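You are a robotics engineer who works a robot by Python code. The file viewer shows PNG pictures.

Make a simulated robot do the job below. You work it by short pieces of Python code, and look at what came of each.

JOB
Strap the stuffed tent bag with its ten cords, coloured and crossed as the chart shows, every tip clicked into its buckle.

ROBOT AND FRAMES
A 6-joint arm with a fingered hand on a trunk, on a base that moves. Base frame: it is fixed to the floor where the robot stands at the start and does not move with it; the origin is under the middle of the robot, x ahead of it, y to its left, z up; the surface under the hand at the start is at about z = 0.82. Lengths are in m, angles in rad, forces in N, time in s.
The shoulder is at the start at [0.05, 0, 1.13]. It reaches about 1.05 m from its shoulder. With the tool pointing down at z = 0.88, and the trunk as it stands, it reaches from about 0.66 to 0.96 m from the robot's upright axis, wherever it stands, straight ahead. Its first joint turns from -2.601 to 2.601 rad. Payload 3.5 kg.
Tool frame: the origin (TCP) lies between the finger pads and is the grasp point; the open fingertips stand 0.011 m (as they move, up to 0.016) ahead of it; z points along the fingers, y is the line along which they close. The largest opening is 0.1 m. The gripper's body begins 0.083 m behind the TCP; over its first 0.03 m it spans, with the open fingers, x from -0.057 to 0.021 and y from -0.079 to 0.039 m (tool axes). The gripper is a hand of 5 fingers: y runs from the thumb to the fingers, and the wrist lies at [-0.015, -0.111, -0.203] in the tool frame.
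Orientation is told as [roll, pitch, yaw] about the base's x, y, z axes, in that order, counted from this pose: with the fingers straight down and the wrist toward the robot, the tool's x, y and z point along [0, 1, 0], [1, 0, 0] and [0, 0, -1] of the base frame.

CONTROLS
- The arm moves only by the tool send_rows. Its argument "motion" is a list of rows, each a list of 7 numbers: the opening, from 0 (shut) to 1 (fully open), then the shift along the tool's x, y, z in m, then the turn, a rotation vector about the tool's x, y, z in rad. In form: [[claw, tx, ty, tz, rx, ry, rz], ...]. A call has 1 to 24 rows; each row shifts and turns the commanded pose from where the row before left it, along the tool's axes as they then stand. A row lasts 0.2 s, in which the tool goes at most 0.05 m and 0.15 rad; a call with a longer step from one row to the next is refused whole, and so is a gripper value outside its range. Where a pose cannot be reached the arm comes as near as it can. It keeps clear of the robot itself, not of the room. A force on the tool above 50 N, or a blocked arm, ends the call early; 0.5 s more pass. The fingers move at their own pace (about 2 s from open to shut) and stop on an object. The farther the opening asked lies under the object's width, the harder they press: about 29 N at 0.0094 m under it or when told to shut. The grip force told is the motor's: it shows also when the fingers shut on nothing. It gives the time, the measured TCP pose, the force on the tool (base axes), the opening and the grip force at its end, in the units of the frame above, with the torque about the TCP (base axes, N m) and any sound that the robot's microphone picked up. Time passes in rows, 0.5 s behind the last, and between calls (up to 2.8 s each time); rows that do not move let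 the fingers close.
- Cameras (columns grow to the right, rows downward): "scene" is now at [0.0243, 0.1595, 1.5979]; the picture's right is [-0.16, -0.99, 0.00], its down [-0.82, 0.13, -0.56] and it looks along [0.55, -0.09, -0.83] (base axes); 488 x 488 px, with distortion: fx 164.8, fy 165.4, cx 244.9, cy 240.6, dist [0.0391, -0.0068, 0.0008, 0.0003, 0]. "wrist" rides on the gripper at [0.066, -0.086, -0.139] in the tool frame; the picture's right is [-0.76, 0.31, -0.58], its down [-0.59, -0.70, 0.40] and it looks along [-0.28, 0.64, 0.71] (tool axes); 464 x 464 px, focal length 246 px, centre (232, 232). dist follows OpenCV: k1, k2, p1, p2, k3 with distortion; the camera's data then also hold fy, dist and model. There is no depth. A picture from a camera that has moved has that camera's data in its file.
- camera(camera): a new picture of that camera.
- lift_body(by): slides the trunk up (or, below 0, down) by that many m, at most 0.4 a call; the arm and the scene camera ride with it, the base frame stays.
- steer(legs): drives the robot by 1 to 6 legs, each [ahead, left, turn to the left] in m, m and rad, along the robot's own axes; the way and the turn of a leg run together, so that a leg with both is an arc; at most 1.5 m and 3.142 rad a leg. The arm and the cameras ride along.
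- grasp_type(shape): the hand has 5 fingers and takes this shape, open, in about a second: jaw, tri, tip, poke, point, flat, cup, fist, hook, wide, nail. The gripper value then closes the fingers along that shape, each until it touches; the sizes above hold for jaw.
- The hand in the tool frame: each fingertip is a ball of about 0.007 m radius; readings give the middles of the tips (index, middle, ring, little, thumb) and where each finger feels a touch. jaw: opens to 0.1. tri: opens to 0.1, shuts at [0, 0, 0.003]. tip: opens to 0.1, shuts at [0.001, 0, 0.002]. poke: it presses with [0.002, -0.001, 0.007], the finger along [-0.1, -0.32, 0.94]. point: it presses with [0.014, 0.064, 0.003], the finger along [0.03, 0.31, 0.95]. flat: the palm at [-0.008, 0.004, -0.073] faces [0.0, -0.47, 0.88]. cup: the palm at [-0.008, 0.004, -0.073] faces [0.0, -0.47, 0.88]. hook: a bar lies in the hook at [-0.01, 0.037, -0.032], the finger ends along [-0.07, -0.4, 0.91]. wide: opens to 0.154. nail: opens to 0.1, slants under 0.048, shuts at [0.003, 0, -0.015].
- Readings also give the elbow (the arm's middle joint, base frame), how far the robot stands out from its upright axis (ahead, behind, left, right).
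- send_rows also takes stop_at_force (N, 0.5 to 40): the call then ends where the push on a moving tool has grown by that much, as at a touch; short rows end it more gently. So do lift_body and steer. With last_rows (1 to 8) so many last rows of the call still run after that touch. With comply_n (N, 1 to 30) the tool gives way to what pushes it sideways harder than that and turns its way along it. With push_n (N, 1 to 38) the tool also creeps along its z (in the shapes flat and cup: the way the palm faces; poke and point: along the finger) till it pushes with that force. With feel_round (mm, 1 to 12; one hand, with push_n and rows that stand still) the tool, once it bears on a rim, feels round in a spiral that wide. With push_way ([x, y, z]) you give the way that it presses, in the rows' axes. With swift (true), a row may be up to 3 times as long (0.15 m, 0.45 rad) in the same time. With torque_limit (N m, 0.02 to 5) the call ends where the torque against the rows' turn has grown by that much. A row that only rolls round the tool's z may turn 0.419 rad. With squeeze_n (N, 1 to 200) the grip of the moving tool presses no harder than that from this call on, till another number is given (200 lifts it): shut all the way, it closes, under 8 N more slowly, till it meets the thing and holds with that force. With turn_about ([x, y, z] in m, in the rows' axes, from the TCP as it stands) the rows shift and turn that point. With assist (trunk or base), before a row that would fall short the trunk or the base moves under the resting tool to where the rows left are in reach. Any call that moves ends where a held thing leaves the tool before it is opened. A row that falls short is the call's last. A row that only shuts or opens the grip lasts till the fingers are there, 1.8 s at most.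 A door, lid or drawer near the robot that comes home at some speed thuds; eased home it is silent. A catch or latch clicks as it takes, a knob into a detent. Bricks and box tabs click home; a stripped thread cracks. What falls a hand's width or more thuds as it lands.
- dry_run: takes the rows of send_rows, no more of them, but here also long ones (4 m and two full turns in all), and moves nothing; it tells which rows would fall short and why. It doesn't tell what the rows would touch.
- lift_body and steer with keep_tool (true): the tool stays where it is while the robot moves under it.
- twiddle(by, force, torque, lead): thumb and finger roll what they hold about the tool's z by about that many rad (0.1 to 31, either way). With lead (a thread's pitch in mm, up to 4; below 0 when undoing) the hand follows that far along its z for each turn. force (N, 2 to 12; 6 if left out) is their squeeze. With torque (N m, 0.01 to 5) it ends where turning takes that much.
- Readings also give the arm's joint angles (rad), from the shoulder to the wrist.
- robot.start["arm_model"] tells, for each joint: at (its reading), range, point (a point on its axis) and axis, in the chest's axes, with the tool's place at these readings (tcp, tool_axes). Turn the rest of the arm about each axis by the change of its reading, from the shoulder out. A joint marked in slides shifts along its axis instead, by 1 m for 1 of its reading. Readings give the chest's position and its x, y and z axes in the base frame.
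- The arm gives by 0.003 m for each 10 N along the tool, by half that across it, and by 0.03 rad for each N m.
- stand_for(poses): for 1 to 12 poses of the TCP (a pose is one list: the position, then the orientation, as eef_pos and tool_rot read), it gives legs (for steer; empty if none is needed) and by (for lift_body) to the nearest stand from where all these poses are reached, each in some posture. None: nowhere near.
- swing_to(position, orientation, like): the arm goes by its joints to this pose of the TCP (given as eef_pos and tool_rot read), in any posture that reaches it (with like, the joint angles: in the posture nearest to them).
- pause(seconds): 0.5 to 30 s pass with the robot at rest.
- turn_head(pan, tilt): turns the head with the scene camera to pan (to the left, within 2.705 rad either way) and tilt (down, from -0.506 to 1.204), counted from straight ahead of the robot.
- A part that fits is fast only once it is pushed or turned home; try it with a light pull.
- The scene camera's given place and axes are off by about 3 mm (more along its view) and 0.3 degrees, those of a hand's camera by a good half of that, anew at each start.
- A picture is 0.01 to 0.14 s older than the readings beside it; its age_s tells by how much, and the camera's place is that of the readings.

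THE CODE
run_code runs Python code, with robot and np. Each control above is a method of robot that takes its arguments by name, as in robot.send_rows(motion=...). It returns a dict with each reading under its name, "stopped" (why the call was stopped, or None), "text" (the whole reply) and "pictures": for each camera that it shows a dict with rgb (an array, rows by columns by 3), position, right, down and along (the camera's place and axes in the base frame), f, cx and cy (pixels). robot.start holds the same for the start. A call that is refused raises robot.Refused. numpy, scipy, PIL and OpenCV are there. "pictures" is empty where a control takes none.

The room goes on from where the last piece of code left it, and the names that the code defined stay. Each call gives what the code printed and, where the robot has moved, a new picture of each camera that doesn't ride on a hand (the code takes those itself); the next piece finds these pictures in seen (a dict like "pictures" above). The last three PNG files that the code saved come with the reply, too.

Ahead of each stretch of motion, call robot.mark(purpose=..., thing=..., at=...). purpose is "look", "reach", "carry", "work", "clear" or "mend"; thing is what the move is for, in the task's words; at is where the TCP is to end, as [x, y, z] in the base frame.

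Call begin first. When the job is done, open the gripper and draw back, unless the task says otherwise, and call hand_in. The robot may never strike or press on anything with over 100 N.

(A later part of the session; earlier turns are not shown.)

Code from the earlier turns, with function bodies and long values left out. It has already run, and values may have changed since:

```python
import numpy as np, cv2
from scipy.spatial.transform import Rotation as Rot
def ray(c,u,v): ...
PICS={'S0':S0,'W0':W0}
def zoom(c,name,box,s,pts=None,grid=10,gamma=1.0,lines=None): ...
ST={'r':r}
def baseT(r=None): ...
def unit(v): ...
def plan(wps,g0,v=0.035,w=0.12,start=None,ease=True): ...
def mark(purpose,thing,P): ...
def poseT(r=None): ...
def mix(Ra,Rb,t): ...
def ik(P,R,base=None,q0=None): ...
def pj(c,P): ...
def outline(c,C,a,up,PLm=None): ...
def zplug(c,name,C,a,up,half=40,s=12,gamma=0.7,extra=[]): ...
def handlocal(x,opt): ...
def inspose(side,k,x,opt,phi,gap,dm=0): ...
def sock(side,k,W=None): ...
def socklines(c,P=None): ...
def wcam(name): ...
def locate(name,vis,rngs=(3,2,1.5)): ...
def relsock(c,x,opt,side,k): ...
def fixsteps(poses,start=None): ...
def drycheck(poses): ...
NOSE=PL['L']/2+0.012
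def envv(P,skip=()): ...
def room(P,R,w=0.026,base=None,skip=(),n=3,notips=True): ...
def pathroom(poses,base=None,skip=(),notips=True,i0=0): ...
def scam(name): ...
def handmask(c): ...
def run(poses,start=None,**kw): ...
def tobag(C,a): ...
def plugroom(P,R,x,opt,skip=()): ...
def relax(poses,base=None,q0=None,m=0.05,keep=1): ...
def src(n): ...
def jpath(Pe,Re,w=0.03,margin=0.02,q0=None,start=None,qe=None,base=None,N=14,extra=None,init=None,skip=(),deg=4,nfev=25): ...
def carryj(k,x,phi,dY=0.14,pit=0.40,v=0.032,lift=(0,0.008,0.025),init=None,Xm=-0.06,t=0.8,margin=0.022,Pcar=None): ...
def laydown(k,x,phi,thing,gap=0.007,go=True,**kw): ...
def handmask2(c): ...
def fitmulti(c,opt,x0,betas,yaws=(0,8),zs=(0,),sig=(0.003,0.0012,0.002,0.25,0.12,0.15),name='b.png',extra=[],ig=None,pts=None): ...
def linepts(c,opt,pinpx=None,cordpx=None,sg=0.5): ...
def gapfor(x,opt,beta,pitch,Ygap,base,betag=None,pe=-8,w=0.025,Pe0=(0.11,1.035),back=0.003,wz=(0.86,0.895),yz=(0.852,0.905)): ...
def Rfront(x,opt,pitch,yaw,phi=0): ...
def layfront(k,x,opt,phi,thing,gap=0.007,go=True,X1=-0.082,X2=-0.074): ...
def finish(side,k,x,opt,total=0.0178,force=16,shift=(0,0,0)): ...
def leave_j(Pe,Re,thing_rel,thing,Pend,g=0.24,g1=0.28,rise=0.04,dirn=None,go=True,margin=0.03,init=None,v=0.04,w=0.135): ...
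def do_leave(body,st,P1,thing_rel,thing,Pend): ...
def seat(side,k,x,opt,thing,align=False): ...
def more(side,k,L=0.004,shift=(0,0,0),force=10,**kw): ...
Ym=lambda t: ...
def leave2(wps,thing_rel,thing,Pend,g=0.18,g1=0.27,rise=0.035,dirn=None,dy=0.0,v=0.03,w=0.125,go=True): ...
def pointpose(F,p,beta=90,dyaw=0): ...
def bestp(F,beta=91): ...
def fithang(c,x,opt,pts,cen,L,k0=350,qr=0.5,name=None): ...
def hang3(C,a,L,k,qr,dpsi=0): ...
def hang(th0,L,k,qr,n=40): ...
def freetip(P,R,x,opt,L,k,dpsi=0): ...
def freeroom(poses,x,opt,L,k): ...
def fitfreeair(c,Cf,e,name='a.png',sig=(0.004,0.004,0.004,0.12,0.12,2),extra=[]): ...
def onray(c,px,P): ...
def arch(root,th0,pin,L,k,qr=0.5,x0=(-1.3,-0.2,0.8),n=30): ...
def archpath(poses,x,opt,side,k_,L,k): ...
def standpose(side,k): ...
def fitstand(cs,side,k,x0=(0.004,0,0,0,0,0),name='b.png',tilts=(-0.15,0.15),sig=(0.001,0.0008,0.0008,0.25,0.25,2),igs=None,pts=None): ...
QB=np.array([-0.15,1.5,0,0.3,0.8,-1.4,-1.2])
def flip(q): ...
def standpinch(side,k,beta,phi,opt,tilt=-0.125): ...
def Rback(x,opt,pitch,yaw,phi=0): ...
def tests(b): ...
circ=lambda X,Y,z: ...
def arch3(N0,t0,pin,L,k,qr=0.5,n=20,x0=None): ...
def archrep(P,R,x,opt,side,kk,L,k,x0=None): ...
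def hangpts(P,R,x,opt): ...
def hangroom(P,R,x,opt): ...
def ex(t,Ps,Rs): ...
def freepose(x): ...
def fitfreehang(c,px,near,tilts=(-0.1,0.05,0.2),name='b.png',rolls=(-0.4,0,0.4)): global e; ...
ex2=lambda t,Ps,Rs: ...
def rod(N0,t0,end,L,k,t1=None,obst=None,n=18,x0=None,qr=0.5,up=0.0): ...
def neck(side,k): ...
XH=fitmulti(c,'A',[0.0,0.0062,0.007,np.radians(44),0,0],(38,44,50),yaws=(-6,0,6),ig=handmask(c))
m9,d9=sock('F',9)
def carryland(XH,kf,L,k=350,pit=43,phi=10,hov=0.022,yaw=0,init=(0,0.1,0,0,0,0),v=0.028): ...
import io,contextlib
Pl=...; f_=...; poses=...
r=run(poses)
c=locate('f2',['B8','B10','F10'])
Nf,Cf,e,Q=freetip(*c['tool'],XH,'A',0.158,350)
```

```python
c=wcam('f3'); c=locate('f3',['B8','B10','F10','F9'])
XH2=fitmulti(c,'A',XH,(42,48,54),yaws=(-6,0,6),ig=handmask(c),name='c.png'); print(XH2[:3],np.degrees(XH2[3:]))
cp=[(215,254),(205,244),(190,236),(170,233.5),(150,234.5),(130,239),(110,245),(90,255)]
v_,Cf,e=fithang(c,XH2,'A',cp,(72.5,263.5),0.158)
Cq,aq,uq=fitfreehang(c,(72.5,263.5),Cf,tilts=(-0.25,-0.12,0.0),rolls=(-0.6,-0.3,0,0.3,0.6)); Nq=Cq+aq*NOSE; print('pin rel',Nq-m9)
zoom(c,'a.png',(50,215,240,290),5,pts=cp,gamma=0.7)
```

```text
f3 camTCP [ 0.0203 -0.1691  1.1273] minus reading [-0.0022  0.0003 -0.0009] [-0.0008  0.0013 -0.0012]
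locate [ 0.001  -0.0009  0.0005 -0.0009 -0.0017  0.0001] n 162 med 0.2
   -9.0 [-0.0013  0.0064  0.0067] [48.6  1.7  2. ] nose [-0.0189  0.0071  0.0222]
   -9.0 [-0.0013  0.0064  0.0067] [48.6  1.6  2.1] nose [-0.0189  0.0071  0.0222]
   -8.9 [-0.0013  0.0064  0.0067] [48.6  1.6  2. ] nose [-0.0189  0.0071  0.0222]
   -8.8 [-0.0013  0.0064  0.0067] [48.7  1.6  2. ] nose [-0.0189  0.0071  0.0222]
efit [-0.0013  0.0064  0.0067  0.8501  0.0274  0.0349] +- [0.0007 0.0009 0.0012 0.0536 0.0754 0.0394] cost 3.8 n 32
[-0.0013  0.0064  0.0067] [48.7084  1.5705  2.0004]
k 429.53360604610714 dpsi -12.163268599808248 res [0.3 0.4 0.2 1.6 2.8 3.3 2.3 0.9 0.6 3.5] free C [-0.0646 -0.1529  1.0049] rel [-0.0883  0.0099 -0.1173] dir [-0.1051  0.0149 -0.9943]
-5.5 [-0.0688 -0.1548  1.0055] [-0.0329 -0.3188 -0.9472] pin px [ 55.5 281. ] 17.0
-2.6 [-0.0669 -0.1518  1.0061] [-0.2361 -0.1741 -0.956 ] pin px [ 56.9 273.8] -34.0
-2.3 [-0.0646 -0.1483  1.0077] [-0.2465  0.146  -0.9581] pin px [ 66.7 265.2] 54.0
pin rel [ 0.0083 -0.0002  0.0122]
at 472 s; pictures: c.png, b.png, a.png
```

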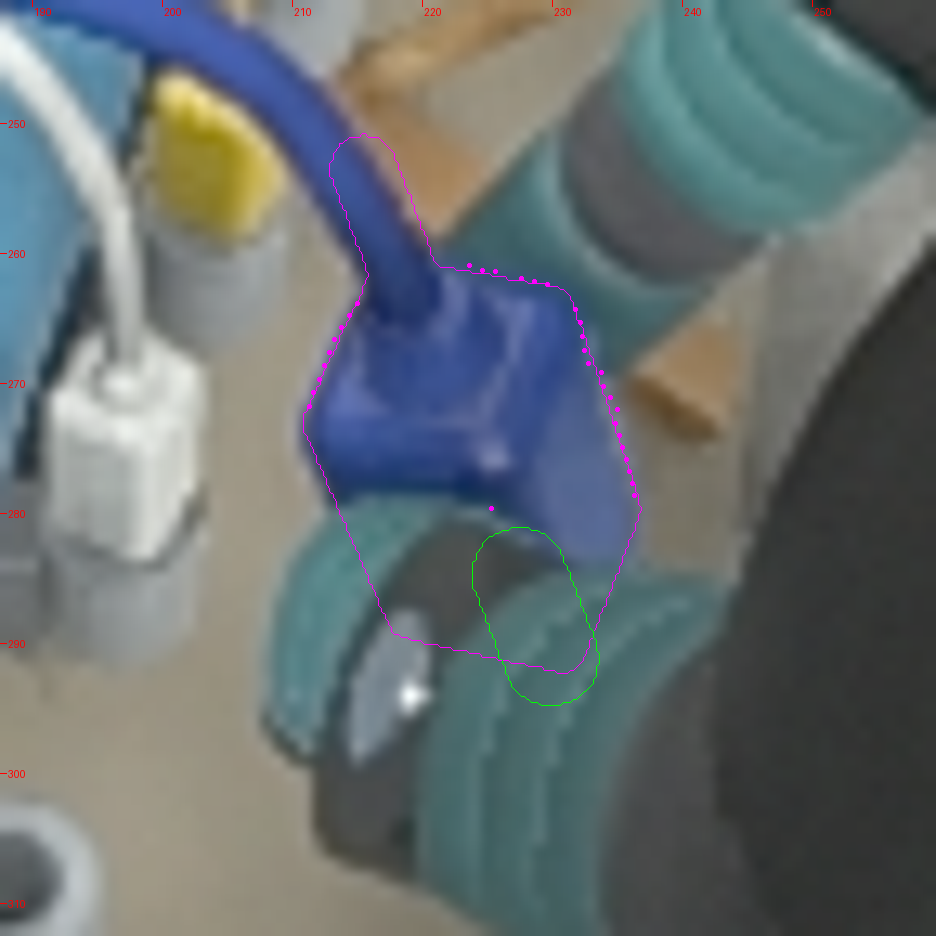

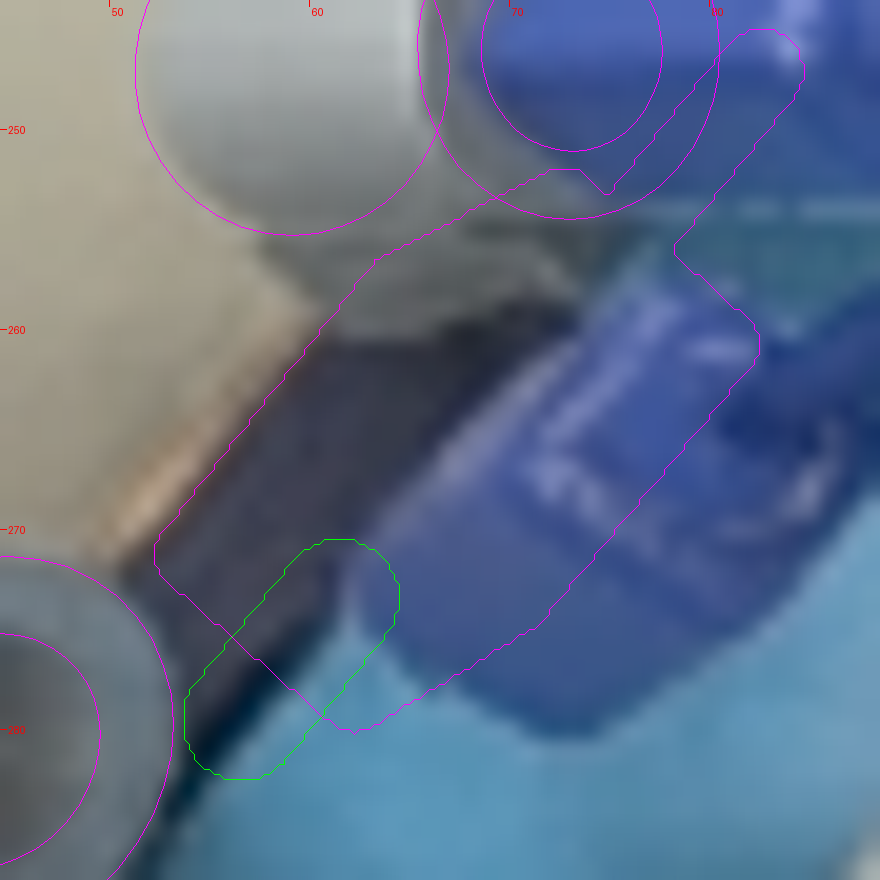

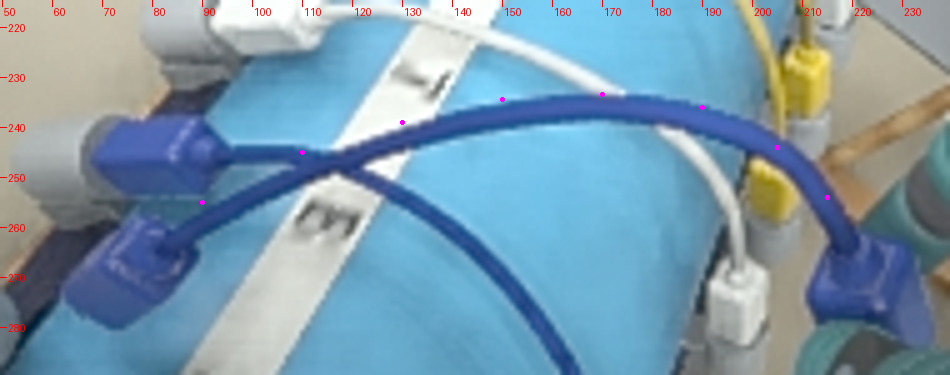

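```python
c=wcam('f4'); c=locate('f4',['B8','B10','F10','F9']); zoom(c,'a.png',(30,215,240,300),4.5,gamma=0.7); zoom(c,'b.png',(35,245,95,295),16,gamma=0.7,grid=5)
```

```text
f4 camTCP [ 0.0203 -0.1691  1.1273] minus reading [-0.0022  0.0003 -0.0009] [-0.0008  0.0013 -0.0012]
locate [ 0.001  -0.0009  0.0005 -0.0009 -0.0017 -0.    ] n 162 med 0.19
at 472 s; pictures: a.png, b.png
```

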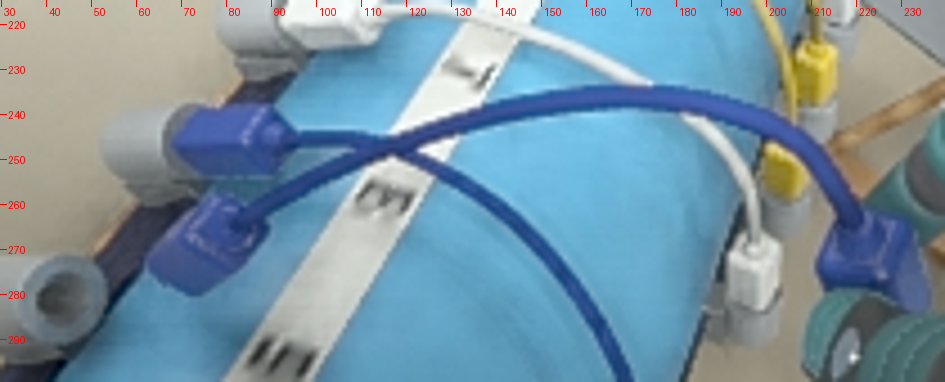

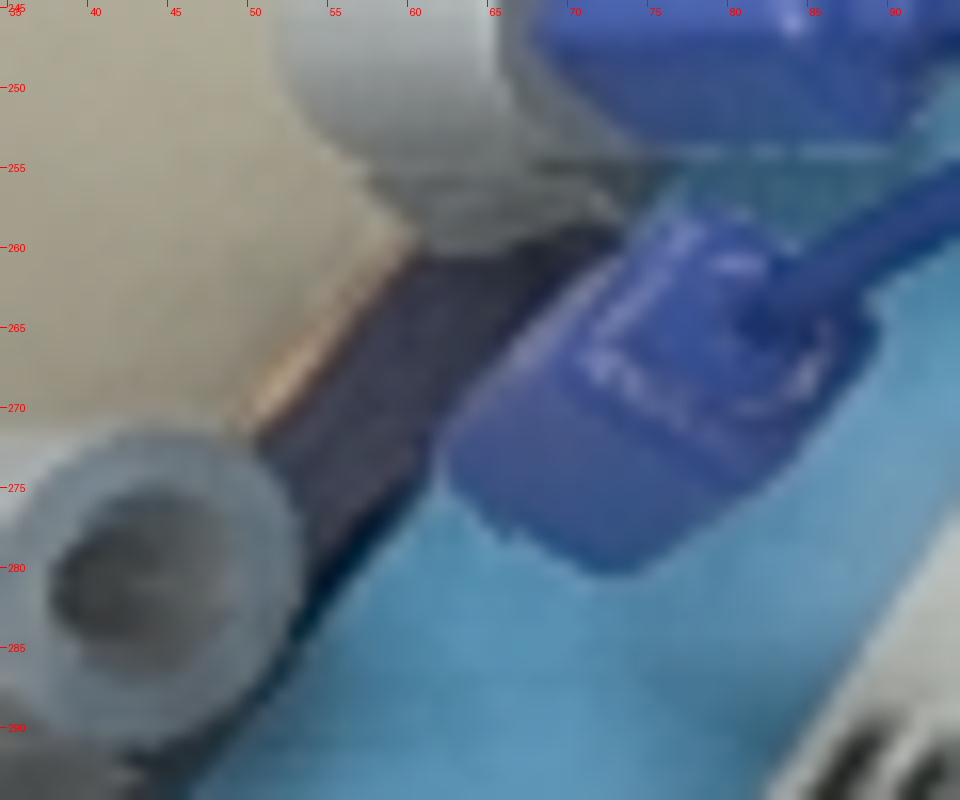

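```python
cp=[(215,255),(205,245),(190,238),(170,236),(150,238),(130,243),(110,250),(90,259.5)]
v_,Cf,e=fithang(c,XH2,'A',cp,(75.3,269),0.158)
Cq,aq,uq=fitfreehang(c,(75.3,269),Cf,tilts=(-0.2,-0.1,0.0),rolls=(-0.3,0,0.3)); Nq=Cq+aq*NOSE; print('pin rel',Nq-m9)
s=scam('f4s'); zoom(s,'a.png',(175,195,215,235),22,lines=socklines(s)+outline(s,Cq,aq,uq))
```

```text
k 483.9073904180784 dpsi -11.198881389289964 res [0.2 0.4 0.  1.7 2.9 3.2 2.  0.  0.5 3.2] free C [-0.0601 -0.1548  1.002 ] rel [-0.0838  0.0081 -0.1202] dir [-0.0831  0.0104 -0.9965]
-13.6 [-0.0619 -0.1541  1.0058] [-0.163  -0.0109 -0.9866] pin px [ 64.7 276.4] -2.0
-13.6 [-0.0619 -0.1539  1.0055] [-0.1629 -0.0163 -0.9865] pin px [ 64.6 276.5] -2.0
-13.5 [-0.0619 -0.1541  1.0059] [-0.1632 -0.0085 -0.9866] pin px [ 64.7 276.3] -1.0
pin rel [0.0121 0.0077 0.0115]
at 472 s; pictures: b.png, a.png
```

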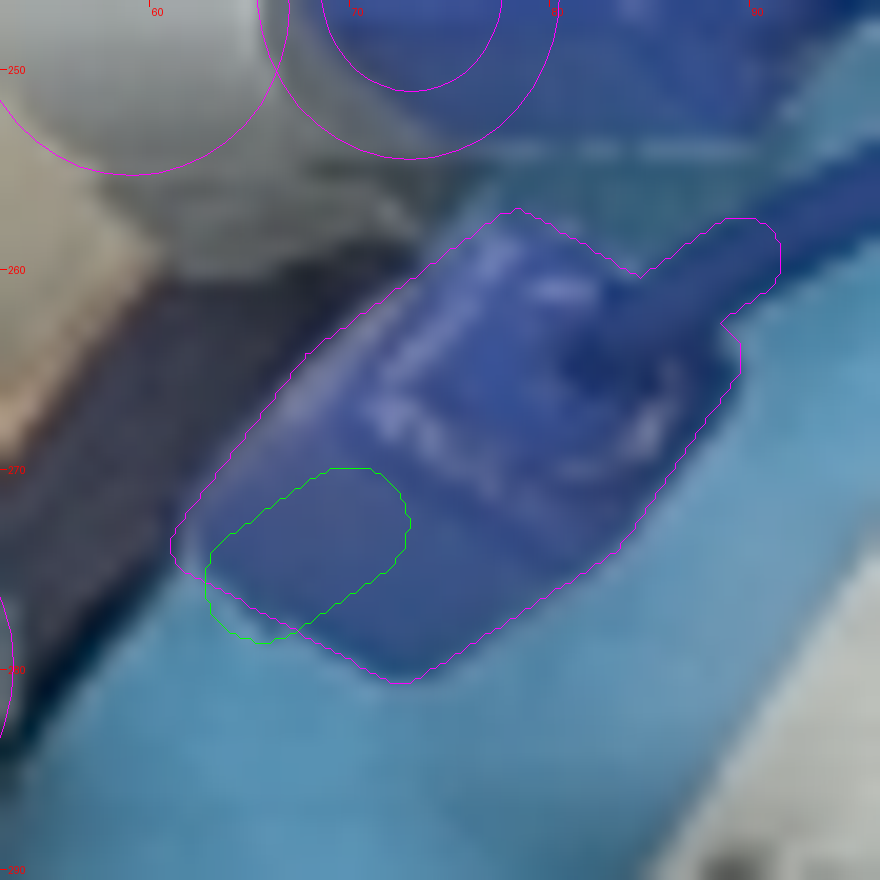

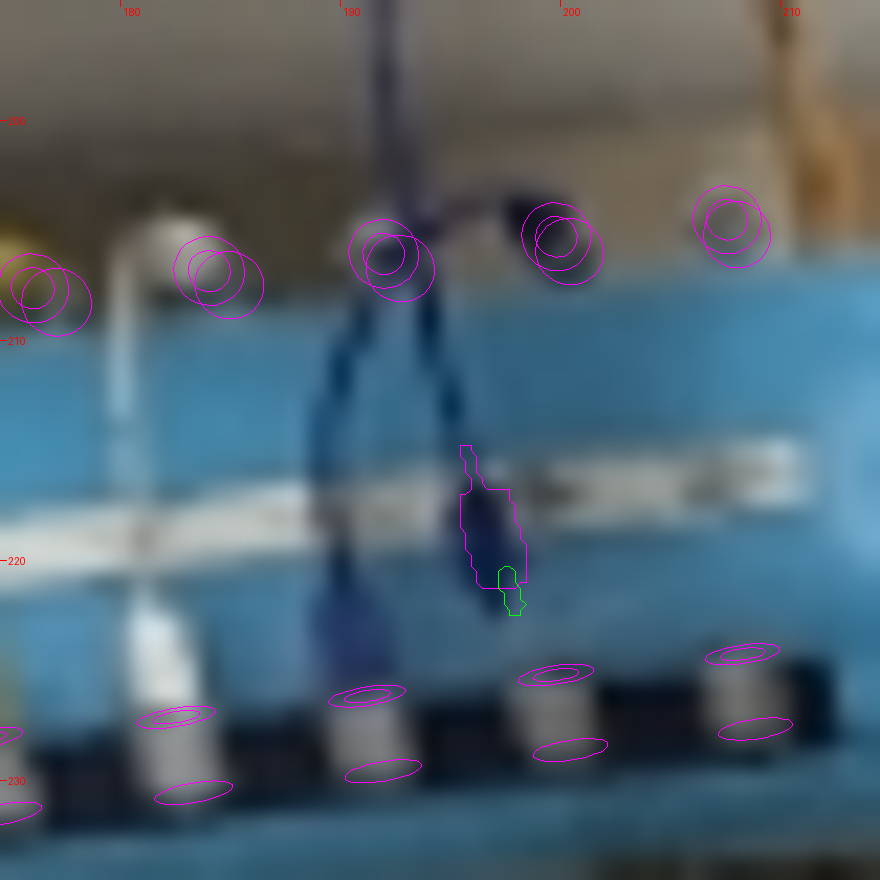

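```python
XH=XH2.copy(); P0,Rc=ST['cmd']; dv=np.array([-0.011,-0.0085,-0.003]); poses=plan([(P0+dv,Rc,0)],0,v=0.0025,start=(P0,Rc)); print(len(poses))
mark('carry','blue cord, free tip into the funnel of buckle 9',P0+dv); r=run(poses,start=(P0,Rc))
```

```text
7
  >> touch: [[0.0012, 0.0127, 0.0042], -, -, -, [-0.0003, -0.0017, 0.0034]]
t 473.9 P [ 0.0111 -0.1766  1.1235] z [ 0.06  0.15 -0.99] y [0.08 0.99 0.15] F(T) [ 0.6 -0.2 -0.2] w 0.0093 gf 9.1 q [-0.23, 1.72, 0.0, 0.21, 0.74, -1.41, -1.27]
at 474 s; pictures: scene
```

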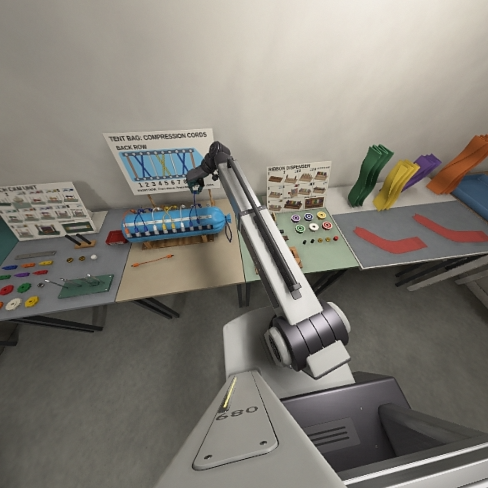

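```python
c=wcam('f5'); c=locate('f5',['B8','B10','F10']); Cq,aq,uq=fitfreehang(c,(75.3,269),Cq+dv,tilts=(-0.2,-0.1),rolls=(-0.2,0.1),name=None); print('pin rel',Cq+aq*NOSE-m9, pj(c,m9)[0])
```

```text
f5 camTCP [ 0.0112 -0.1758  1.1251] minus reading [0.0001 0.0009 0.0016] [-0.0016 -0.0011  0.0014]
locate [-0.0005 -0.0012 -0.0002 -0.0015  0.0005  0.    ] n 155 med 0.2
-8.9 [-0.0707 -0.1639  1.0045] [-0.1461 -0.0634 -0.9872] pin px [ 65.3 280. ] -11.0
-8.0 [-0.0706 -0.1641  1.0049] [-0.1642 -0.048  -0.9853] pin px [ 65.2 279.6] -9.0
-6.2 [-0.0709 -0.1647  1.0062] [-0.1133 -0.0556 -0.992 ] pin px [ 65.9 280.3] -12.0
pin rel [ 0.0038 -0.0034  0.0102] [[ 61.0513 279.0281]]
at 476 s; pictures: none, as the robot has not moved
```

```python
c=wcam('f6'); c=locate('f6',['B8','B10','F10']); Cq,aq,uq=fitfreehang(c,(75.3,269),Cq,tilts=(-0.2,-0.1),rolls=(-0.2,0.1)); print('pin rel',Cq+aq*NOSE-m9, pj(c,m9)[0])
```

```text
f6 camTCP [ 0.0112 -0.1758  1.1251] minus reading [0.0001 0.0009 0.0016] [-0.0016 -0.0011  0.0014]
locate [-0.0005 -0.0012 -0.0002 -0.0015  0.0005  0.0001] n 155 med 0.18
-8.6 [-0.0712 -0.1652  1.0065] [-0.0608 -0.069  -0.9958] pin px [ 66.4 281.4] -15.0
-6.3 [-0.0707 -0.165   1.0066] [-0.137  -0.0618 -0.9886] pin px [ 65.4 280.3] -13.0
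-6.1 [-0.071  -0.1655  1.0075] [-0.1017 -0.083  -0.9914] pin px [ 65.6 281.2] -16.0
pin rel [ 0.0053 -0.0048  0.012 ] [[ 61.0729 279.0358]]
at 476 s; pictures: b.png
```

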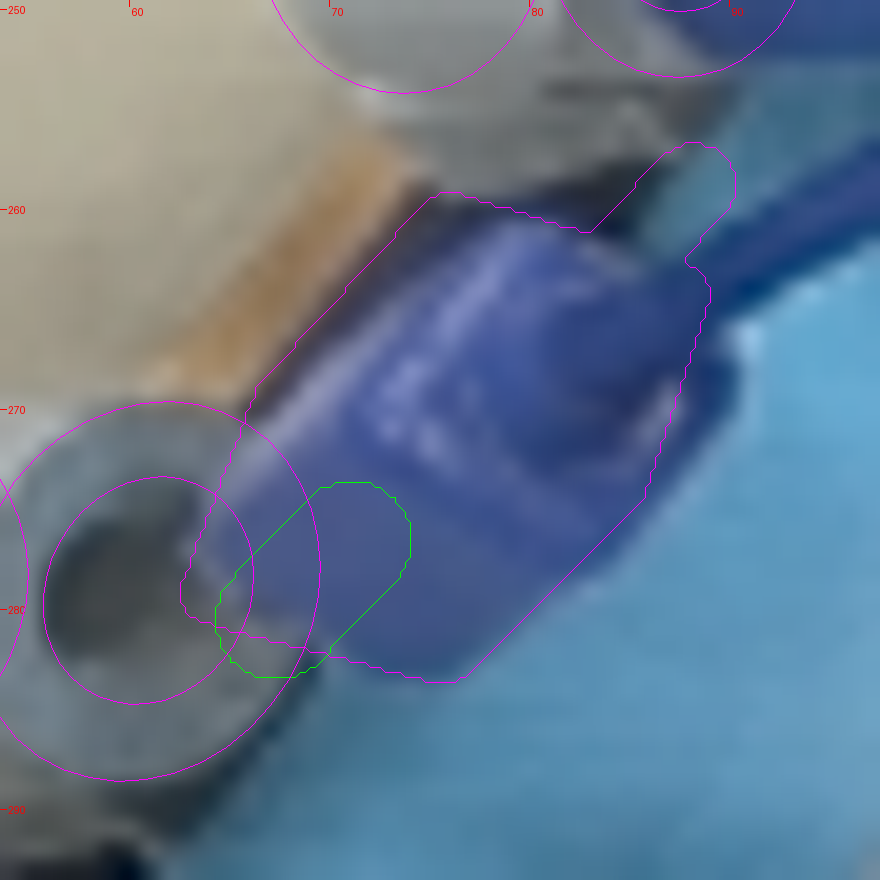

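```python
Cq,aq,uq=fitfreehang(c,(76.8,271.7),np.array([-0.071,-0.163,1.002]),tilts=(-0.2,-0.15,-0.1),rolls=(-0.1,0,0.1)); Nq=Cq+aq*NOSE; print('pin rel',Nq-m9, pj(c,m9)[0], ray(c,*pj(c,Nq)[0][0])[1])
zoom(c,'a.png',(50,250,95,295),20,gamma=0.6,grid=5)
s=scam('f6s'); zoom(s,'c.png',(185,205,210,233),32,lines=socklines(s)+outline(s,Cq,aq,uq))
```

```text
-6.6 [-0.0707 -0.1642  1.0048] [-0.1414 -0.0824 -0.9865] pin px [ 65.  280.6] -13.0
-6.4 [-0.0707 -0.1641  1.0045] [-0.1388 -0.0818 -0.9869] pin px [ 65.1 280.7] -13.0
-6.1 [-0.0707 -0.1641  1.0045] [-0.1402 -0.0782 -0.987 ] pin px [ 65.2 280.6] -13.0
pin rel [ 0.0038 -0.0041  0.0105] [[ 61.0729 279.0358]] [-0.0097  0.3854 -0.9227]
at 476 s; pictures: b.png, a.png, c.png
```

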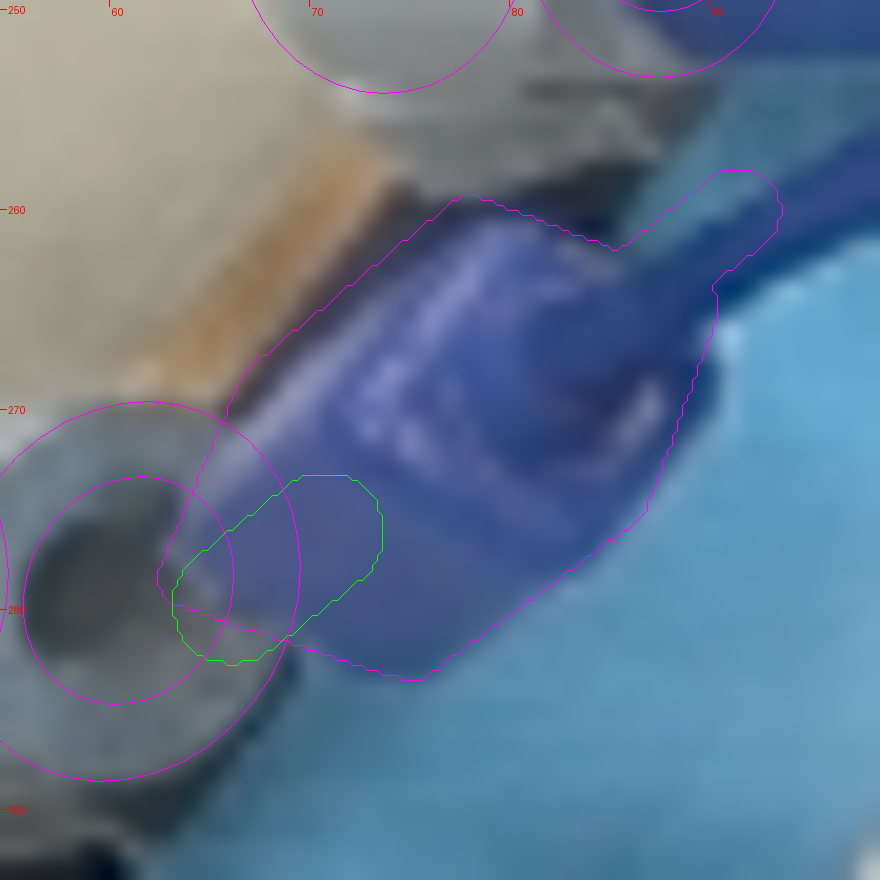

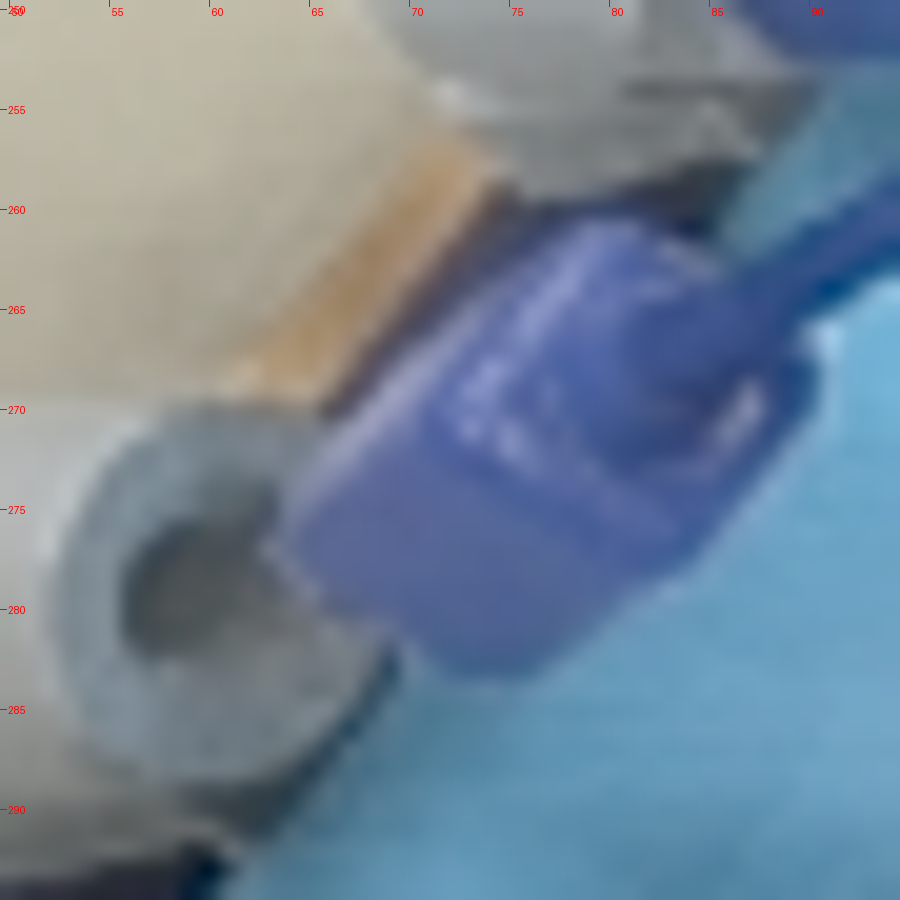

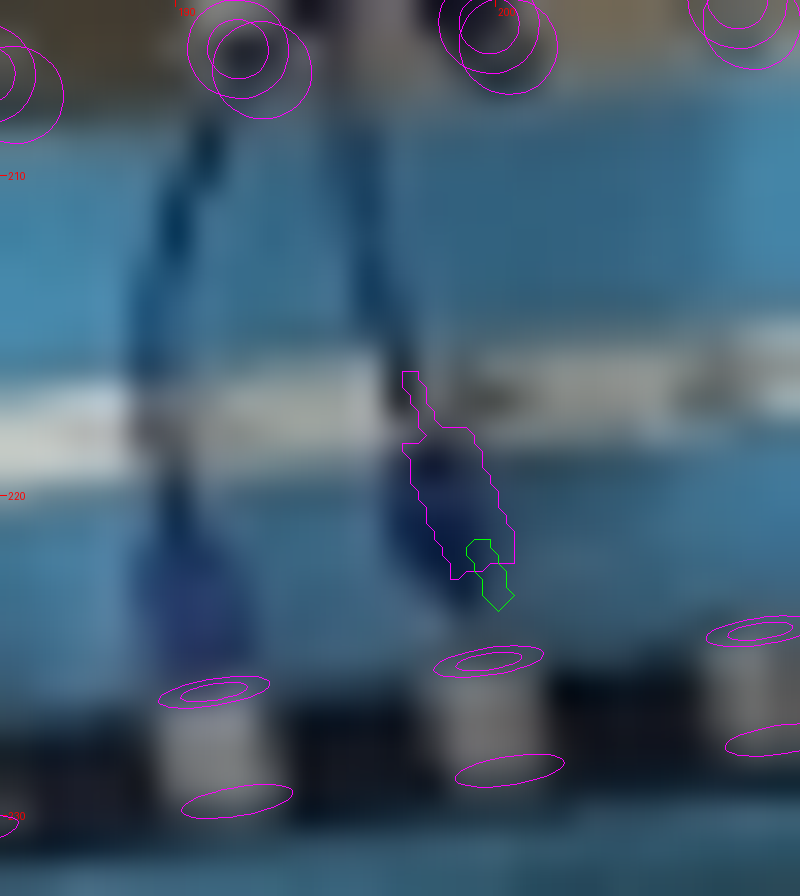

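```python
P0,Rc=ST['cmd']; W=[(-0.0014,0.0001,-0.0001),(-0.0029,0.0004,-0.0007),(-0.004,0.0009,-0.002),(-0.0048,0.0015,-0.0037),(-0.0054,0.002,-0.0056),(-0.0062,0.0025,-0.0078),(-0.0072,0.003,-0.0102),(-0.008,0.0033,-0.0125),(-0.0084,0.0035,-0.014)]
poses=[(P0+np.array(w_),Rc,0) for w_ in W]; r=run(poses,start=(P0,Rc))
```

```text
>> touch: [[0.0003, 0.0137, 0.0038], -, -, -, [-0.0006, -0.0006, 0.0032]]
t 478.0 P [ 0.0024 -0.1733  1.1101] z [ 0.06  0.15 -0.99] y [0.08 0.99 0.15] F(T) [ 0.4 -0.3 -0.1] w 0.0092 gf 9.0 q [-0.24, 1.7, 0.0, 0.2, 0.74, -1.4, -1.28]
at 478 s; pictures: scene
```

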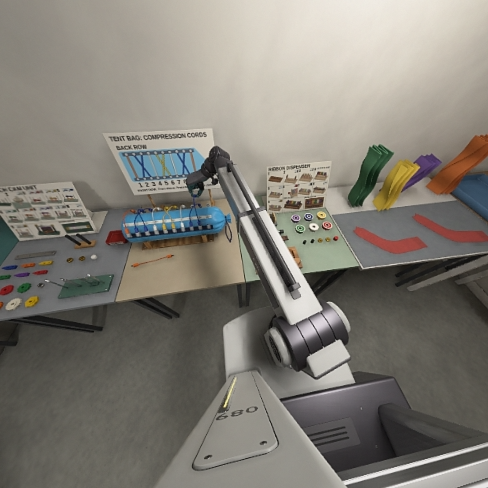

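```python
c=wcam('f7'); c=locate('f7',['B8','B10','F10']); uv=pj(c,m9+[0.003,0,0.02])[0][0]; print(uv)
Cq,aq,uq=fitfreehang(c,tuple(uv),m9+[0.003,0,0.02],tilts=(-0.3,-0.15,0),rolls=(-0.2,0,0.2)); Nq=Cq+aq*NOSE; print('pin rel',Nq-m9, pj(c,m9)[0])
zoom(c,'a.png',(50,250,95,295),20,gamma=0.6,grid=5)
```

```text
f7 camTCP [ 0.0021 -0.1733  1.1105] minus reading [-0.0003  0.      0.0004] [0.0003 0.0008 0.0016]
locate [ 0.0006 -0.0006  0.0001 -0.0006 -0.0007 -0.0001] n 160 med 0.22
[ 79.6321 274.77  ]
-13.0 [-0.0762 -0.1632  0.9926] [-0.1884 -0.0035 -0.9821] pin px [ 66.3 281.2] 2.0
-12.7 [-0.0762 -0.1632  0.9925] [-0.1909 -0.0099 -0.9816] pin px [ 66.2 281.3] 2.0
-11.6 [-0.0764 -0.1633  0.9928] [-0.2002  0.0169 -0.9796] pin px [ 66.2 280.6] 5.0
pin rel [-0.0028 -0.0013 -0.0016] [[ 70.4801 280.9144]]
at 478 s; pictures: b.png, a.png
```

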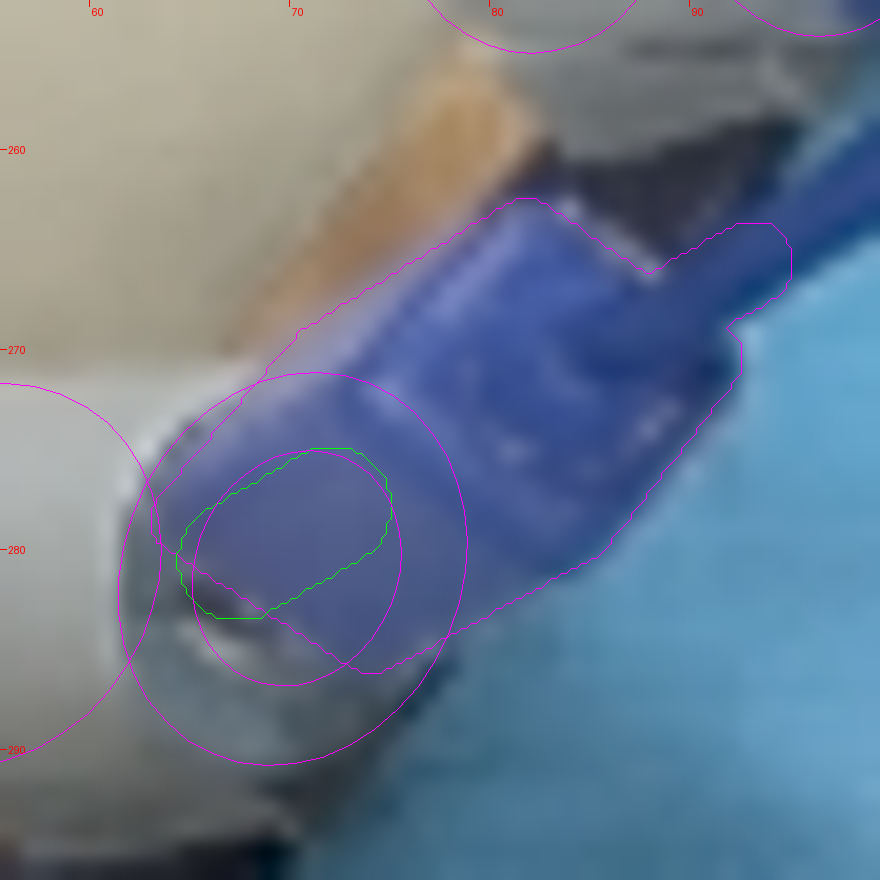

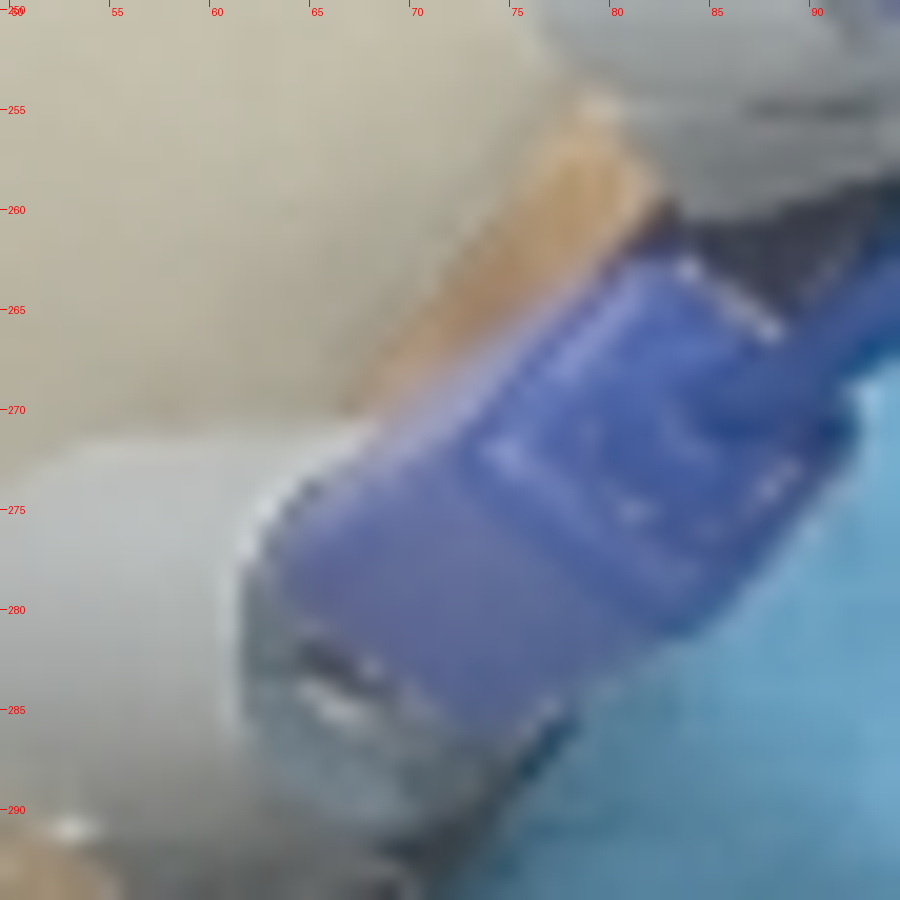

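```python
c=PICS['f7']; XH2=fitmulti(c,'A',XH,(44,49,54),yaws=(-4,2,8),ig=handmask(c),name='c.png'); print(XH2[:3],np.degrees(XH2[3:])); XH=XH2.copy()
for ph in (8,12,15,18,22):
    o=[]
    for gap in (0.006,-0.0135):
        P2,R2=inspose('B',8,XH,'A',ph,gap); q,ok=ik(P2,R2); o+=[ok,q[3:].round(3)]
    print(ph,o,room(P2,R2,0.009,n=4,notips=False))
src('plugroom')
```

```text
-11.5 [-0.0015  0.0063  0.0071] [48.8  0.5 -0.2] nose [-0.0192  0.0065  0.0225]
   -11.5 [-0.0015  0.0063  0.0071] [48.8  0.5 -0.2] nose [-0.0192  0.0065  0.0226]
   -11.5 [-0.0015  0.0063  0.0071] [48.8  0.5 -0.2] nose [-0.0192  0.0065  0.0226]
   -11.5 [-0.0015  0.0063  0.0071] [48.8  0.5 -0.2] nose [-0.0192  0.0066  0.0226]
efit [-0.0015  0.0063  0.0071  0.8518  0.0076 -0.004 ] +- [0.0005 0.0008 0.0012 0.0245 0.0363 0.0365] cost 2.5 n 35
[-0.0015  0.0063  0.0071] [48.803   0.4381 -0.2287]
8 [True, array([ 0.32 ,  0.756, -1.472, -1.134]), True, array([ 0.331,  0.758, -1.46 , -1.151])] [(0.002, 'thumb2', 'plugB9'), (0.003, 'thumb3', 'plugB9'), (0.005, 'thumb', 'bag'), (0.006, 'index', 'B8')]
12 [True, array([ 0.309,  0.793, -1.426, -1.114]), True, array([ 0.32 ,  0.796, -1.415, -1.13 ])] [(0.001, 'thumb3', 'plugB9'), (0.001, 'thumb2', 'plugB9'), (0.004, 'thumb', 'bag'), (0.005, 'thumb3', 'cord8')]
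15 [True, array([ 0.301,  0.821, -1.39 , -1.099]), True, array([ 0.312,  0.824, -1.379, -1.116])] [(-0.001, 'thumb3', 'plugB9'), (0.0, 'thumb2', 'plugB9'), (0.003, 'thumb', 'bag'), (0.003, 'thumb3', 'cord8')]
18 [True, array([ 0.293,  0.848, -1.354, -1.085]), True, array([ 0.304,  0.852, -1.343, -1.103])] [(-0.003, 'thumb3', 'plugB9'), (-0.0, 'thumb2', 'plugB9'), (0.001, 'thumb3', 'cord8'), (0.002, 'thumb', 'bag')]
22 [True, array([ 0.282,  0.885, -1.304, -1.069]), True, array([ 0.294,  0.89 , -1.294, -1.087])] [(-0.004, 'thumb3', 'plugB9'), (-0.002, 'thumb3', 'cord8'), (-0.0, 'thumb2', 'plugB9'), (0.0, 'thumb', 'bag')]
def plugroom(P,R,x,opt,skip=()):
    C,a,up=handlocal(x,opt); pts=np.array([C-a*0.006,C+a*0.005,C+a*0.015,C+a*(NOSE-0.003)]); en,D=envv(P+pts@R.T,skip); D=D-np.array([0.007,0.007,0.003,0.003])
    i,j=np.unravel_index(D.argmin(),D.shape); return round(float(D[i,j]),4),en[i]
at 478 s; pictures: c.png
```

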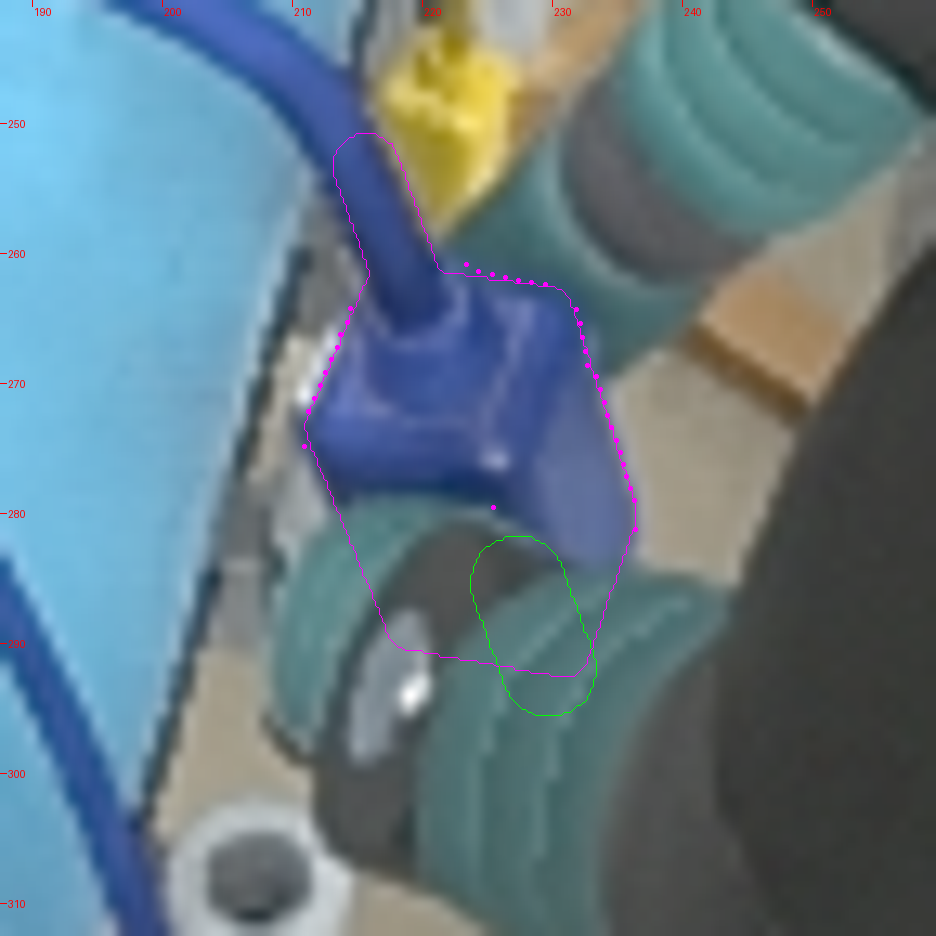

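```python
P0,Rc=poseT(); m8,d8=sock('B',8); Pi,Ri=inspose('B',8,XH,'A',10.5,0.005); print(Pi)
Rz=lambda deg:Rot.from_euler('z',np.radians(deg)).as_matrix()
wps=[(np.array([0.033,-0.155,1.083]),mix(Rc,Ri,0.3),0),(np.array([0.052,-0.133,1.045]),mix(Rc,Ri,0.75),0),(Pi-d8*0.012+[0.003,0,0.002],Ri,0),(Pi,Ri,0)]
poses=fixsteps(relax(plan(wps,0,v=0.0095))); cl=pathroom(poses,notips=False); print([plugroom(P,R,XH,'A') for P,R,g in poses[-8:]])
v=None
for P,R,g in poses[1::2]+poses[-1:]: v=archrep(P,R,XH,'A','F',9,0.158,400,x0=v)
drycheck(poses)
```

```text
[ 0.0599 -0.1228  1.0014]
room [((0.005, 'thumb2', 'cord8'), 15), ((0.006, 'thumb2', 'cord8'), 14), ((0.008, 'thumb2', 'cord8'), 13)]
[(0.0338, 'cord8'), (0.0322, 'cord8'), (0.0317, 'cord8'), (0.03, 'bag'), (0.0229, 'bag'), (0.0163, 'B8'), (0.0092, 'B8'), (0.005, 'B8')]
[ 0.014 -0.168  1.103] plug tilt radial -32 lateral 1 | force 0.60 off-axis 19 | top 1.114, Y at top -0.162
[ 0.027 -0.16   1.091] plug tilt radial -29 lateral -2 | force 0.86 off-axis 20 | top 1.104, Y at top -0.155
[ 0.037 -0.152  1.078] plug tilt radial -26 lateral -6 | force 1.06 off-axis 18 | top 1.095, Y at top -0.147
[ 0.045 -0.143  1.064] plug tilt radial -22 lateral -12 | force 1.19 off-axis 16 | top 1.084, Y at top -0.138
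[ 0.051 -0.134  1.048] plug tilt radial -18 lateral -18 | force 1.29 off-axis 14 | top 1.073, Y at top -0.129
[ 0.054 -0.127  1.031] plug tilt radial -16 lateral -25 | force 1.40 off-axis 13 | top 1.062, Y at top -0.121
[ 0.056 -0.123  1.013] plug tilt radial -13 lateral -33 | force 1.47 off-axis 13 | top 1.050, Y at top -0.114
[ 0.06  -0.123  1.001] plug tilt radial -9 lateral -38 | force 1.51 off-axis 13 | top 1.041, Y at top -0.110
[ 0.06  -0.123  1.001] plug tilt radial -9 lateral -38 | force 1.51 off-axis 13 | top 1.041, Y at top -0.110
rows 16 bad [] slide 0.206 0.314 J6 -1.45 -1.39 J5 0.74 0.78 J7 -1.27 -1.11
every row is in reach
at 478 s; pictures: scene
```

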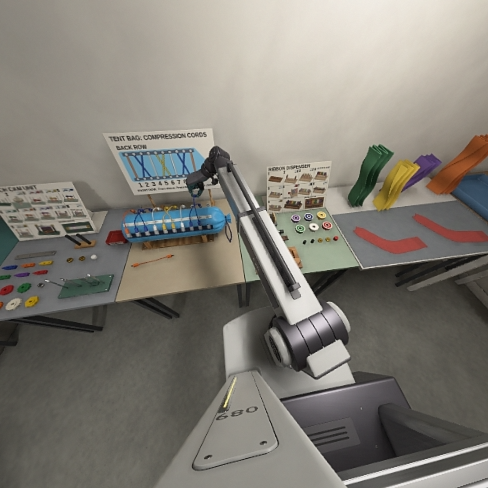

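```python
mark('carry','blue cord, back tip to buckle 8',Pi); r=run(poses)
c=wcam('f8'); c=locate('f8',['B10']); zoom(c,'a.png',(0,0,464,464),2,lines=socklines(c))
XH2=fitmulti(c,'A',XH,(44,49,54),yaws=(-4,2,8),ig=handmask(c),extra=socklines(c)); print(XH2[:3],np.degrees(XH2[3:])); relsock(c,XH2,'A','B',8); relsock(c,XH,'A','B',8)
s=scam('f8s'); zoom(s,'c.png',(175,195,215,235),22,lines=socklines(s))
```

```text
>> touch: [[0.0003, 0.0135, 0.0036], -, -, -, [0.0006, -0.0005, 0.0026]]
t 481.5 P [ 0.0611 -0.1228  0.9988] z [-0.23  0.13 -0.96] y [0.15 0.98 0.1 ] F(T) [0.5 0.9 0.5] w 0.0092 gf 9.1 q [-0.26, 1.54, 0.0, 0.32, 0.78, -1.44, -1.13]
f8 camTCP [ 0.0604 -0.122   0.9997] minus reading [-0.0007  0.0007  0.0009] [ 0.0007  0.0006 -0.0013]
locate [ 0.0008 -0.0014  0.0001 -0.0009 -0.0007 -0.0004] n 51 med 0.18
   -12.2 [-0.0016  0.0064  0.0074] [49.1 -0.1 -0.2] nose [-0.0194  0.0064  0.0228]
   -12.2 [-0.0017  0.0064  0.0074] [49.1 -0.1 -0.2] nose [-0.0194  0.0063  0.0228]
   -12.2 [-0.0016  0.0064  0.0074] [49.1 -0.1 -0.2] nose [-0.0194  0.0064  0.0228]
   -12.2 [-0.0017  0.0063  0.0074] [49.3 -0.3 -0.3] nose [-0.0195  0.0062  0.0227]
efit [-0.0017  0.0063  0.0074  0.8626 -0.0087 -0.0046] +- [0.0005 0.0008 0.0011 0.024  0.0357 0.038 ] cost 1.8 n 35
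[-0.0017  0.0063  0.0074] [49.4241 -0.4999 -0.2656]
nose: depth -0.0025 radial 0.0004 lateral(Y) -0.0011; axis err radial 0.7 lateral -1.0 deg
nose: depth -0.0028 radial 0.0004 lateral(Y) -0.0007; axis err radial 0.3 lateral 0.1 deg
at 482 s; pictures: scene, a.png, b.png, c.png
```

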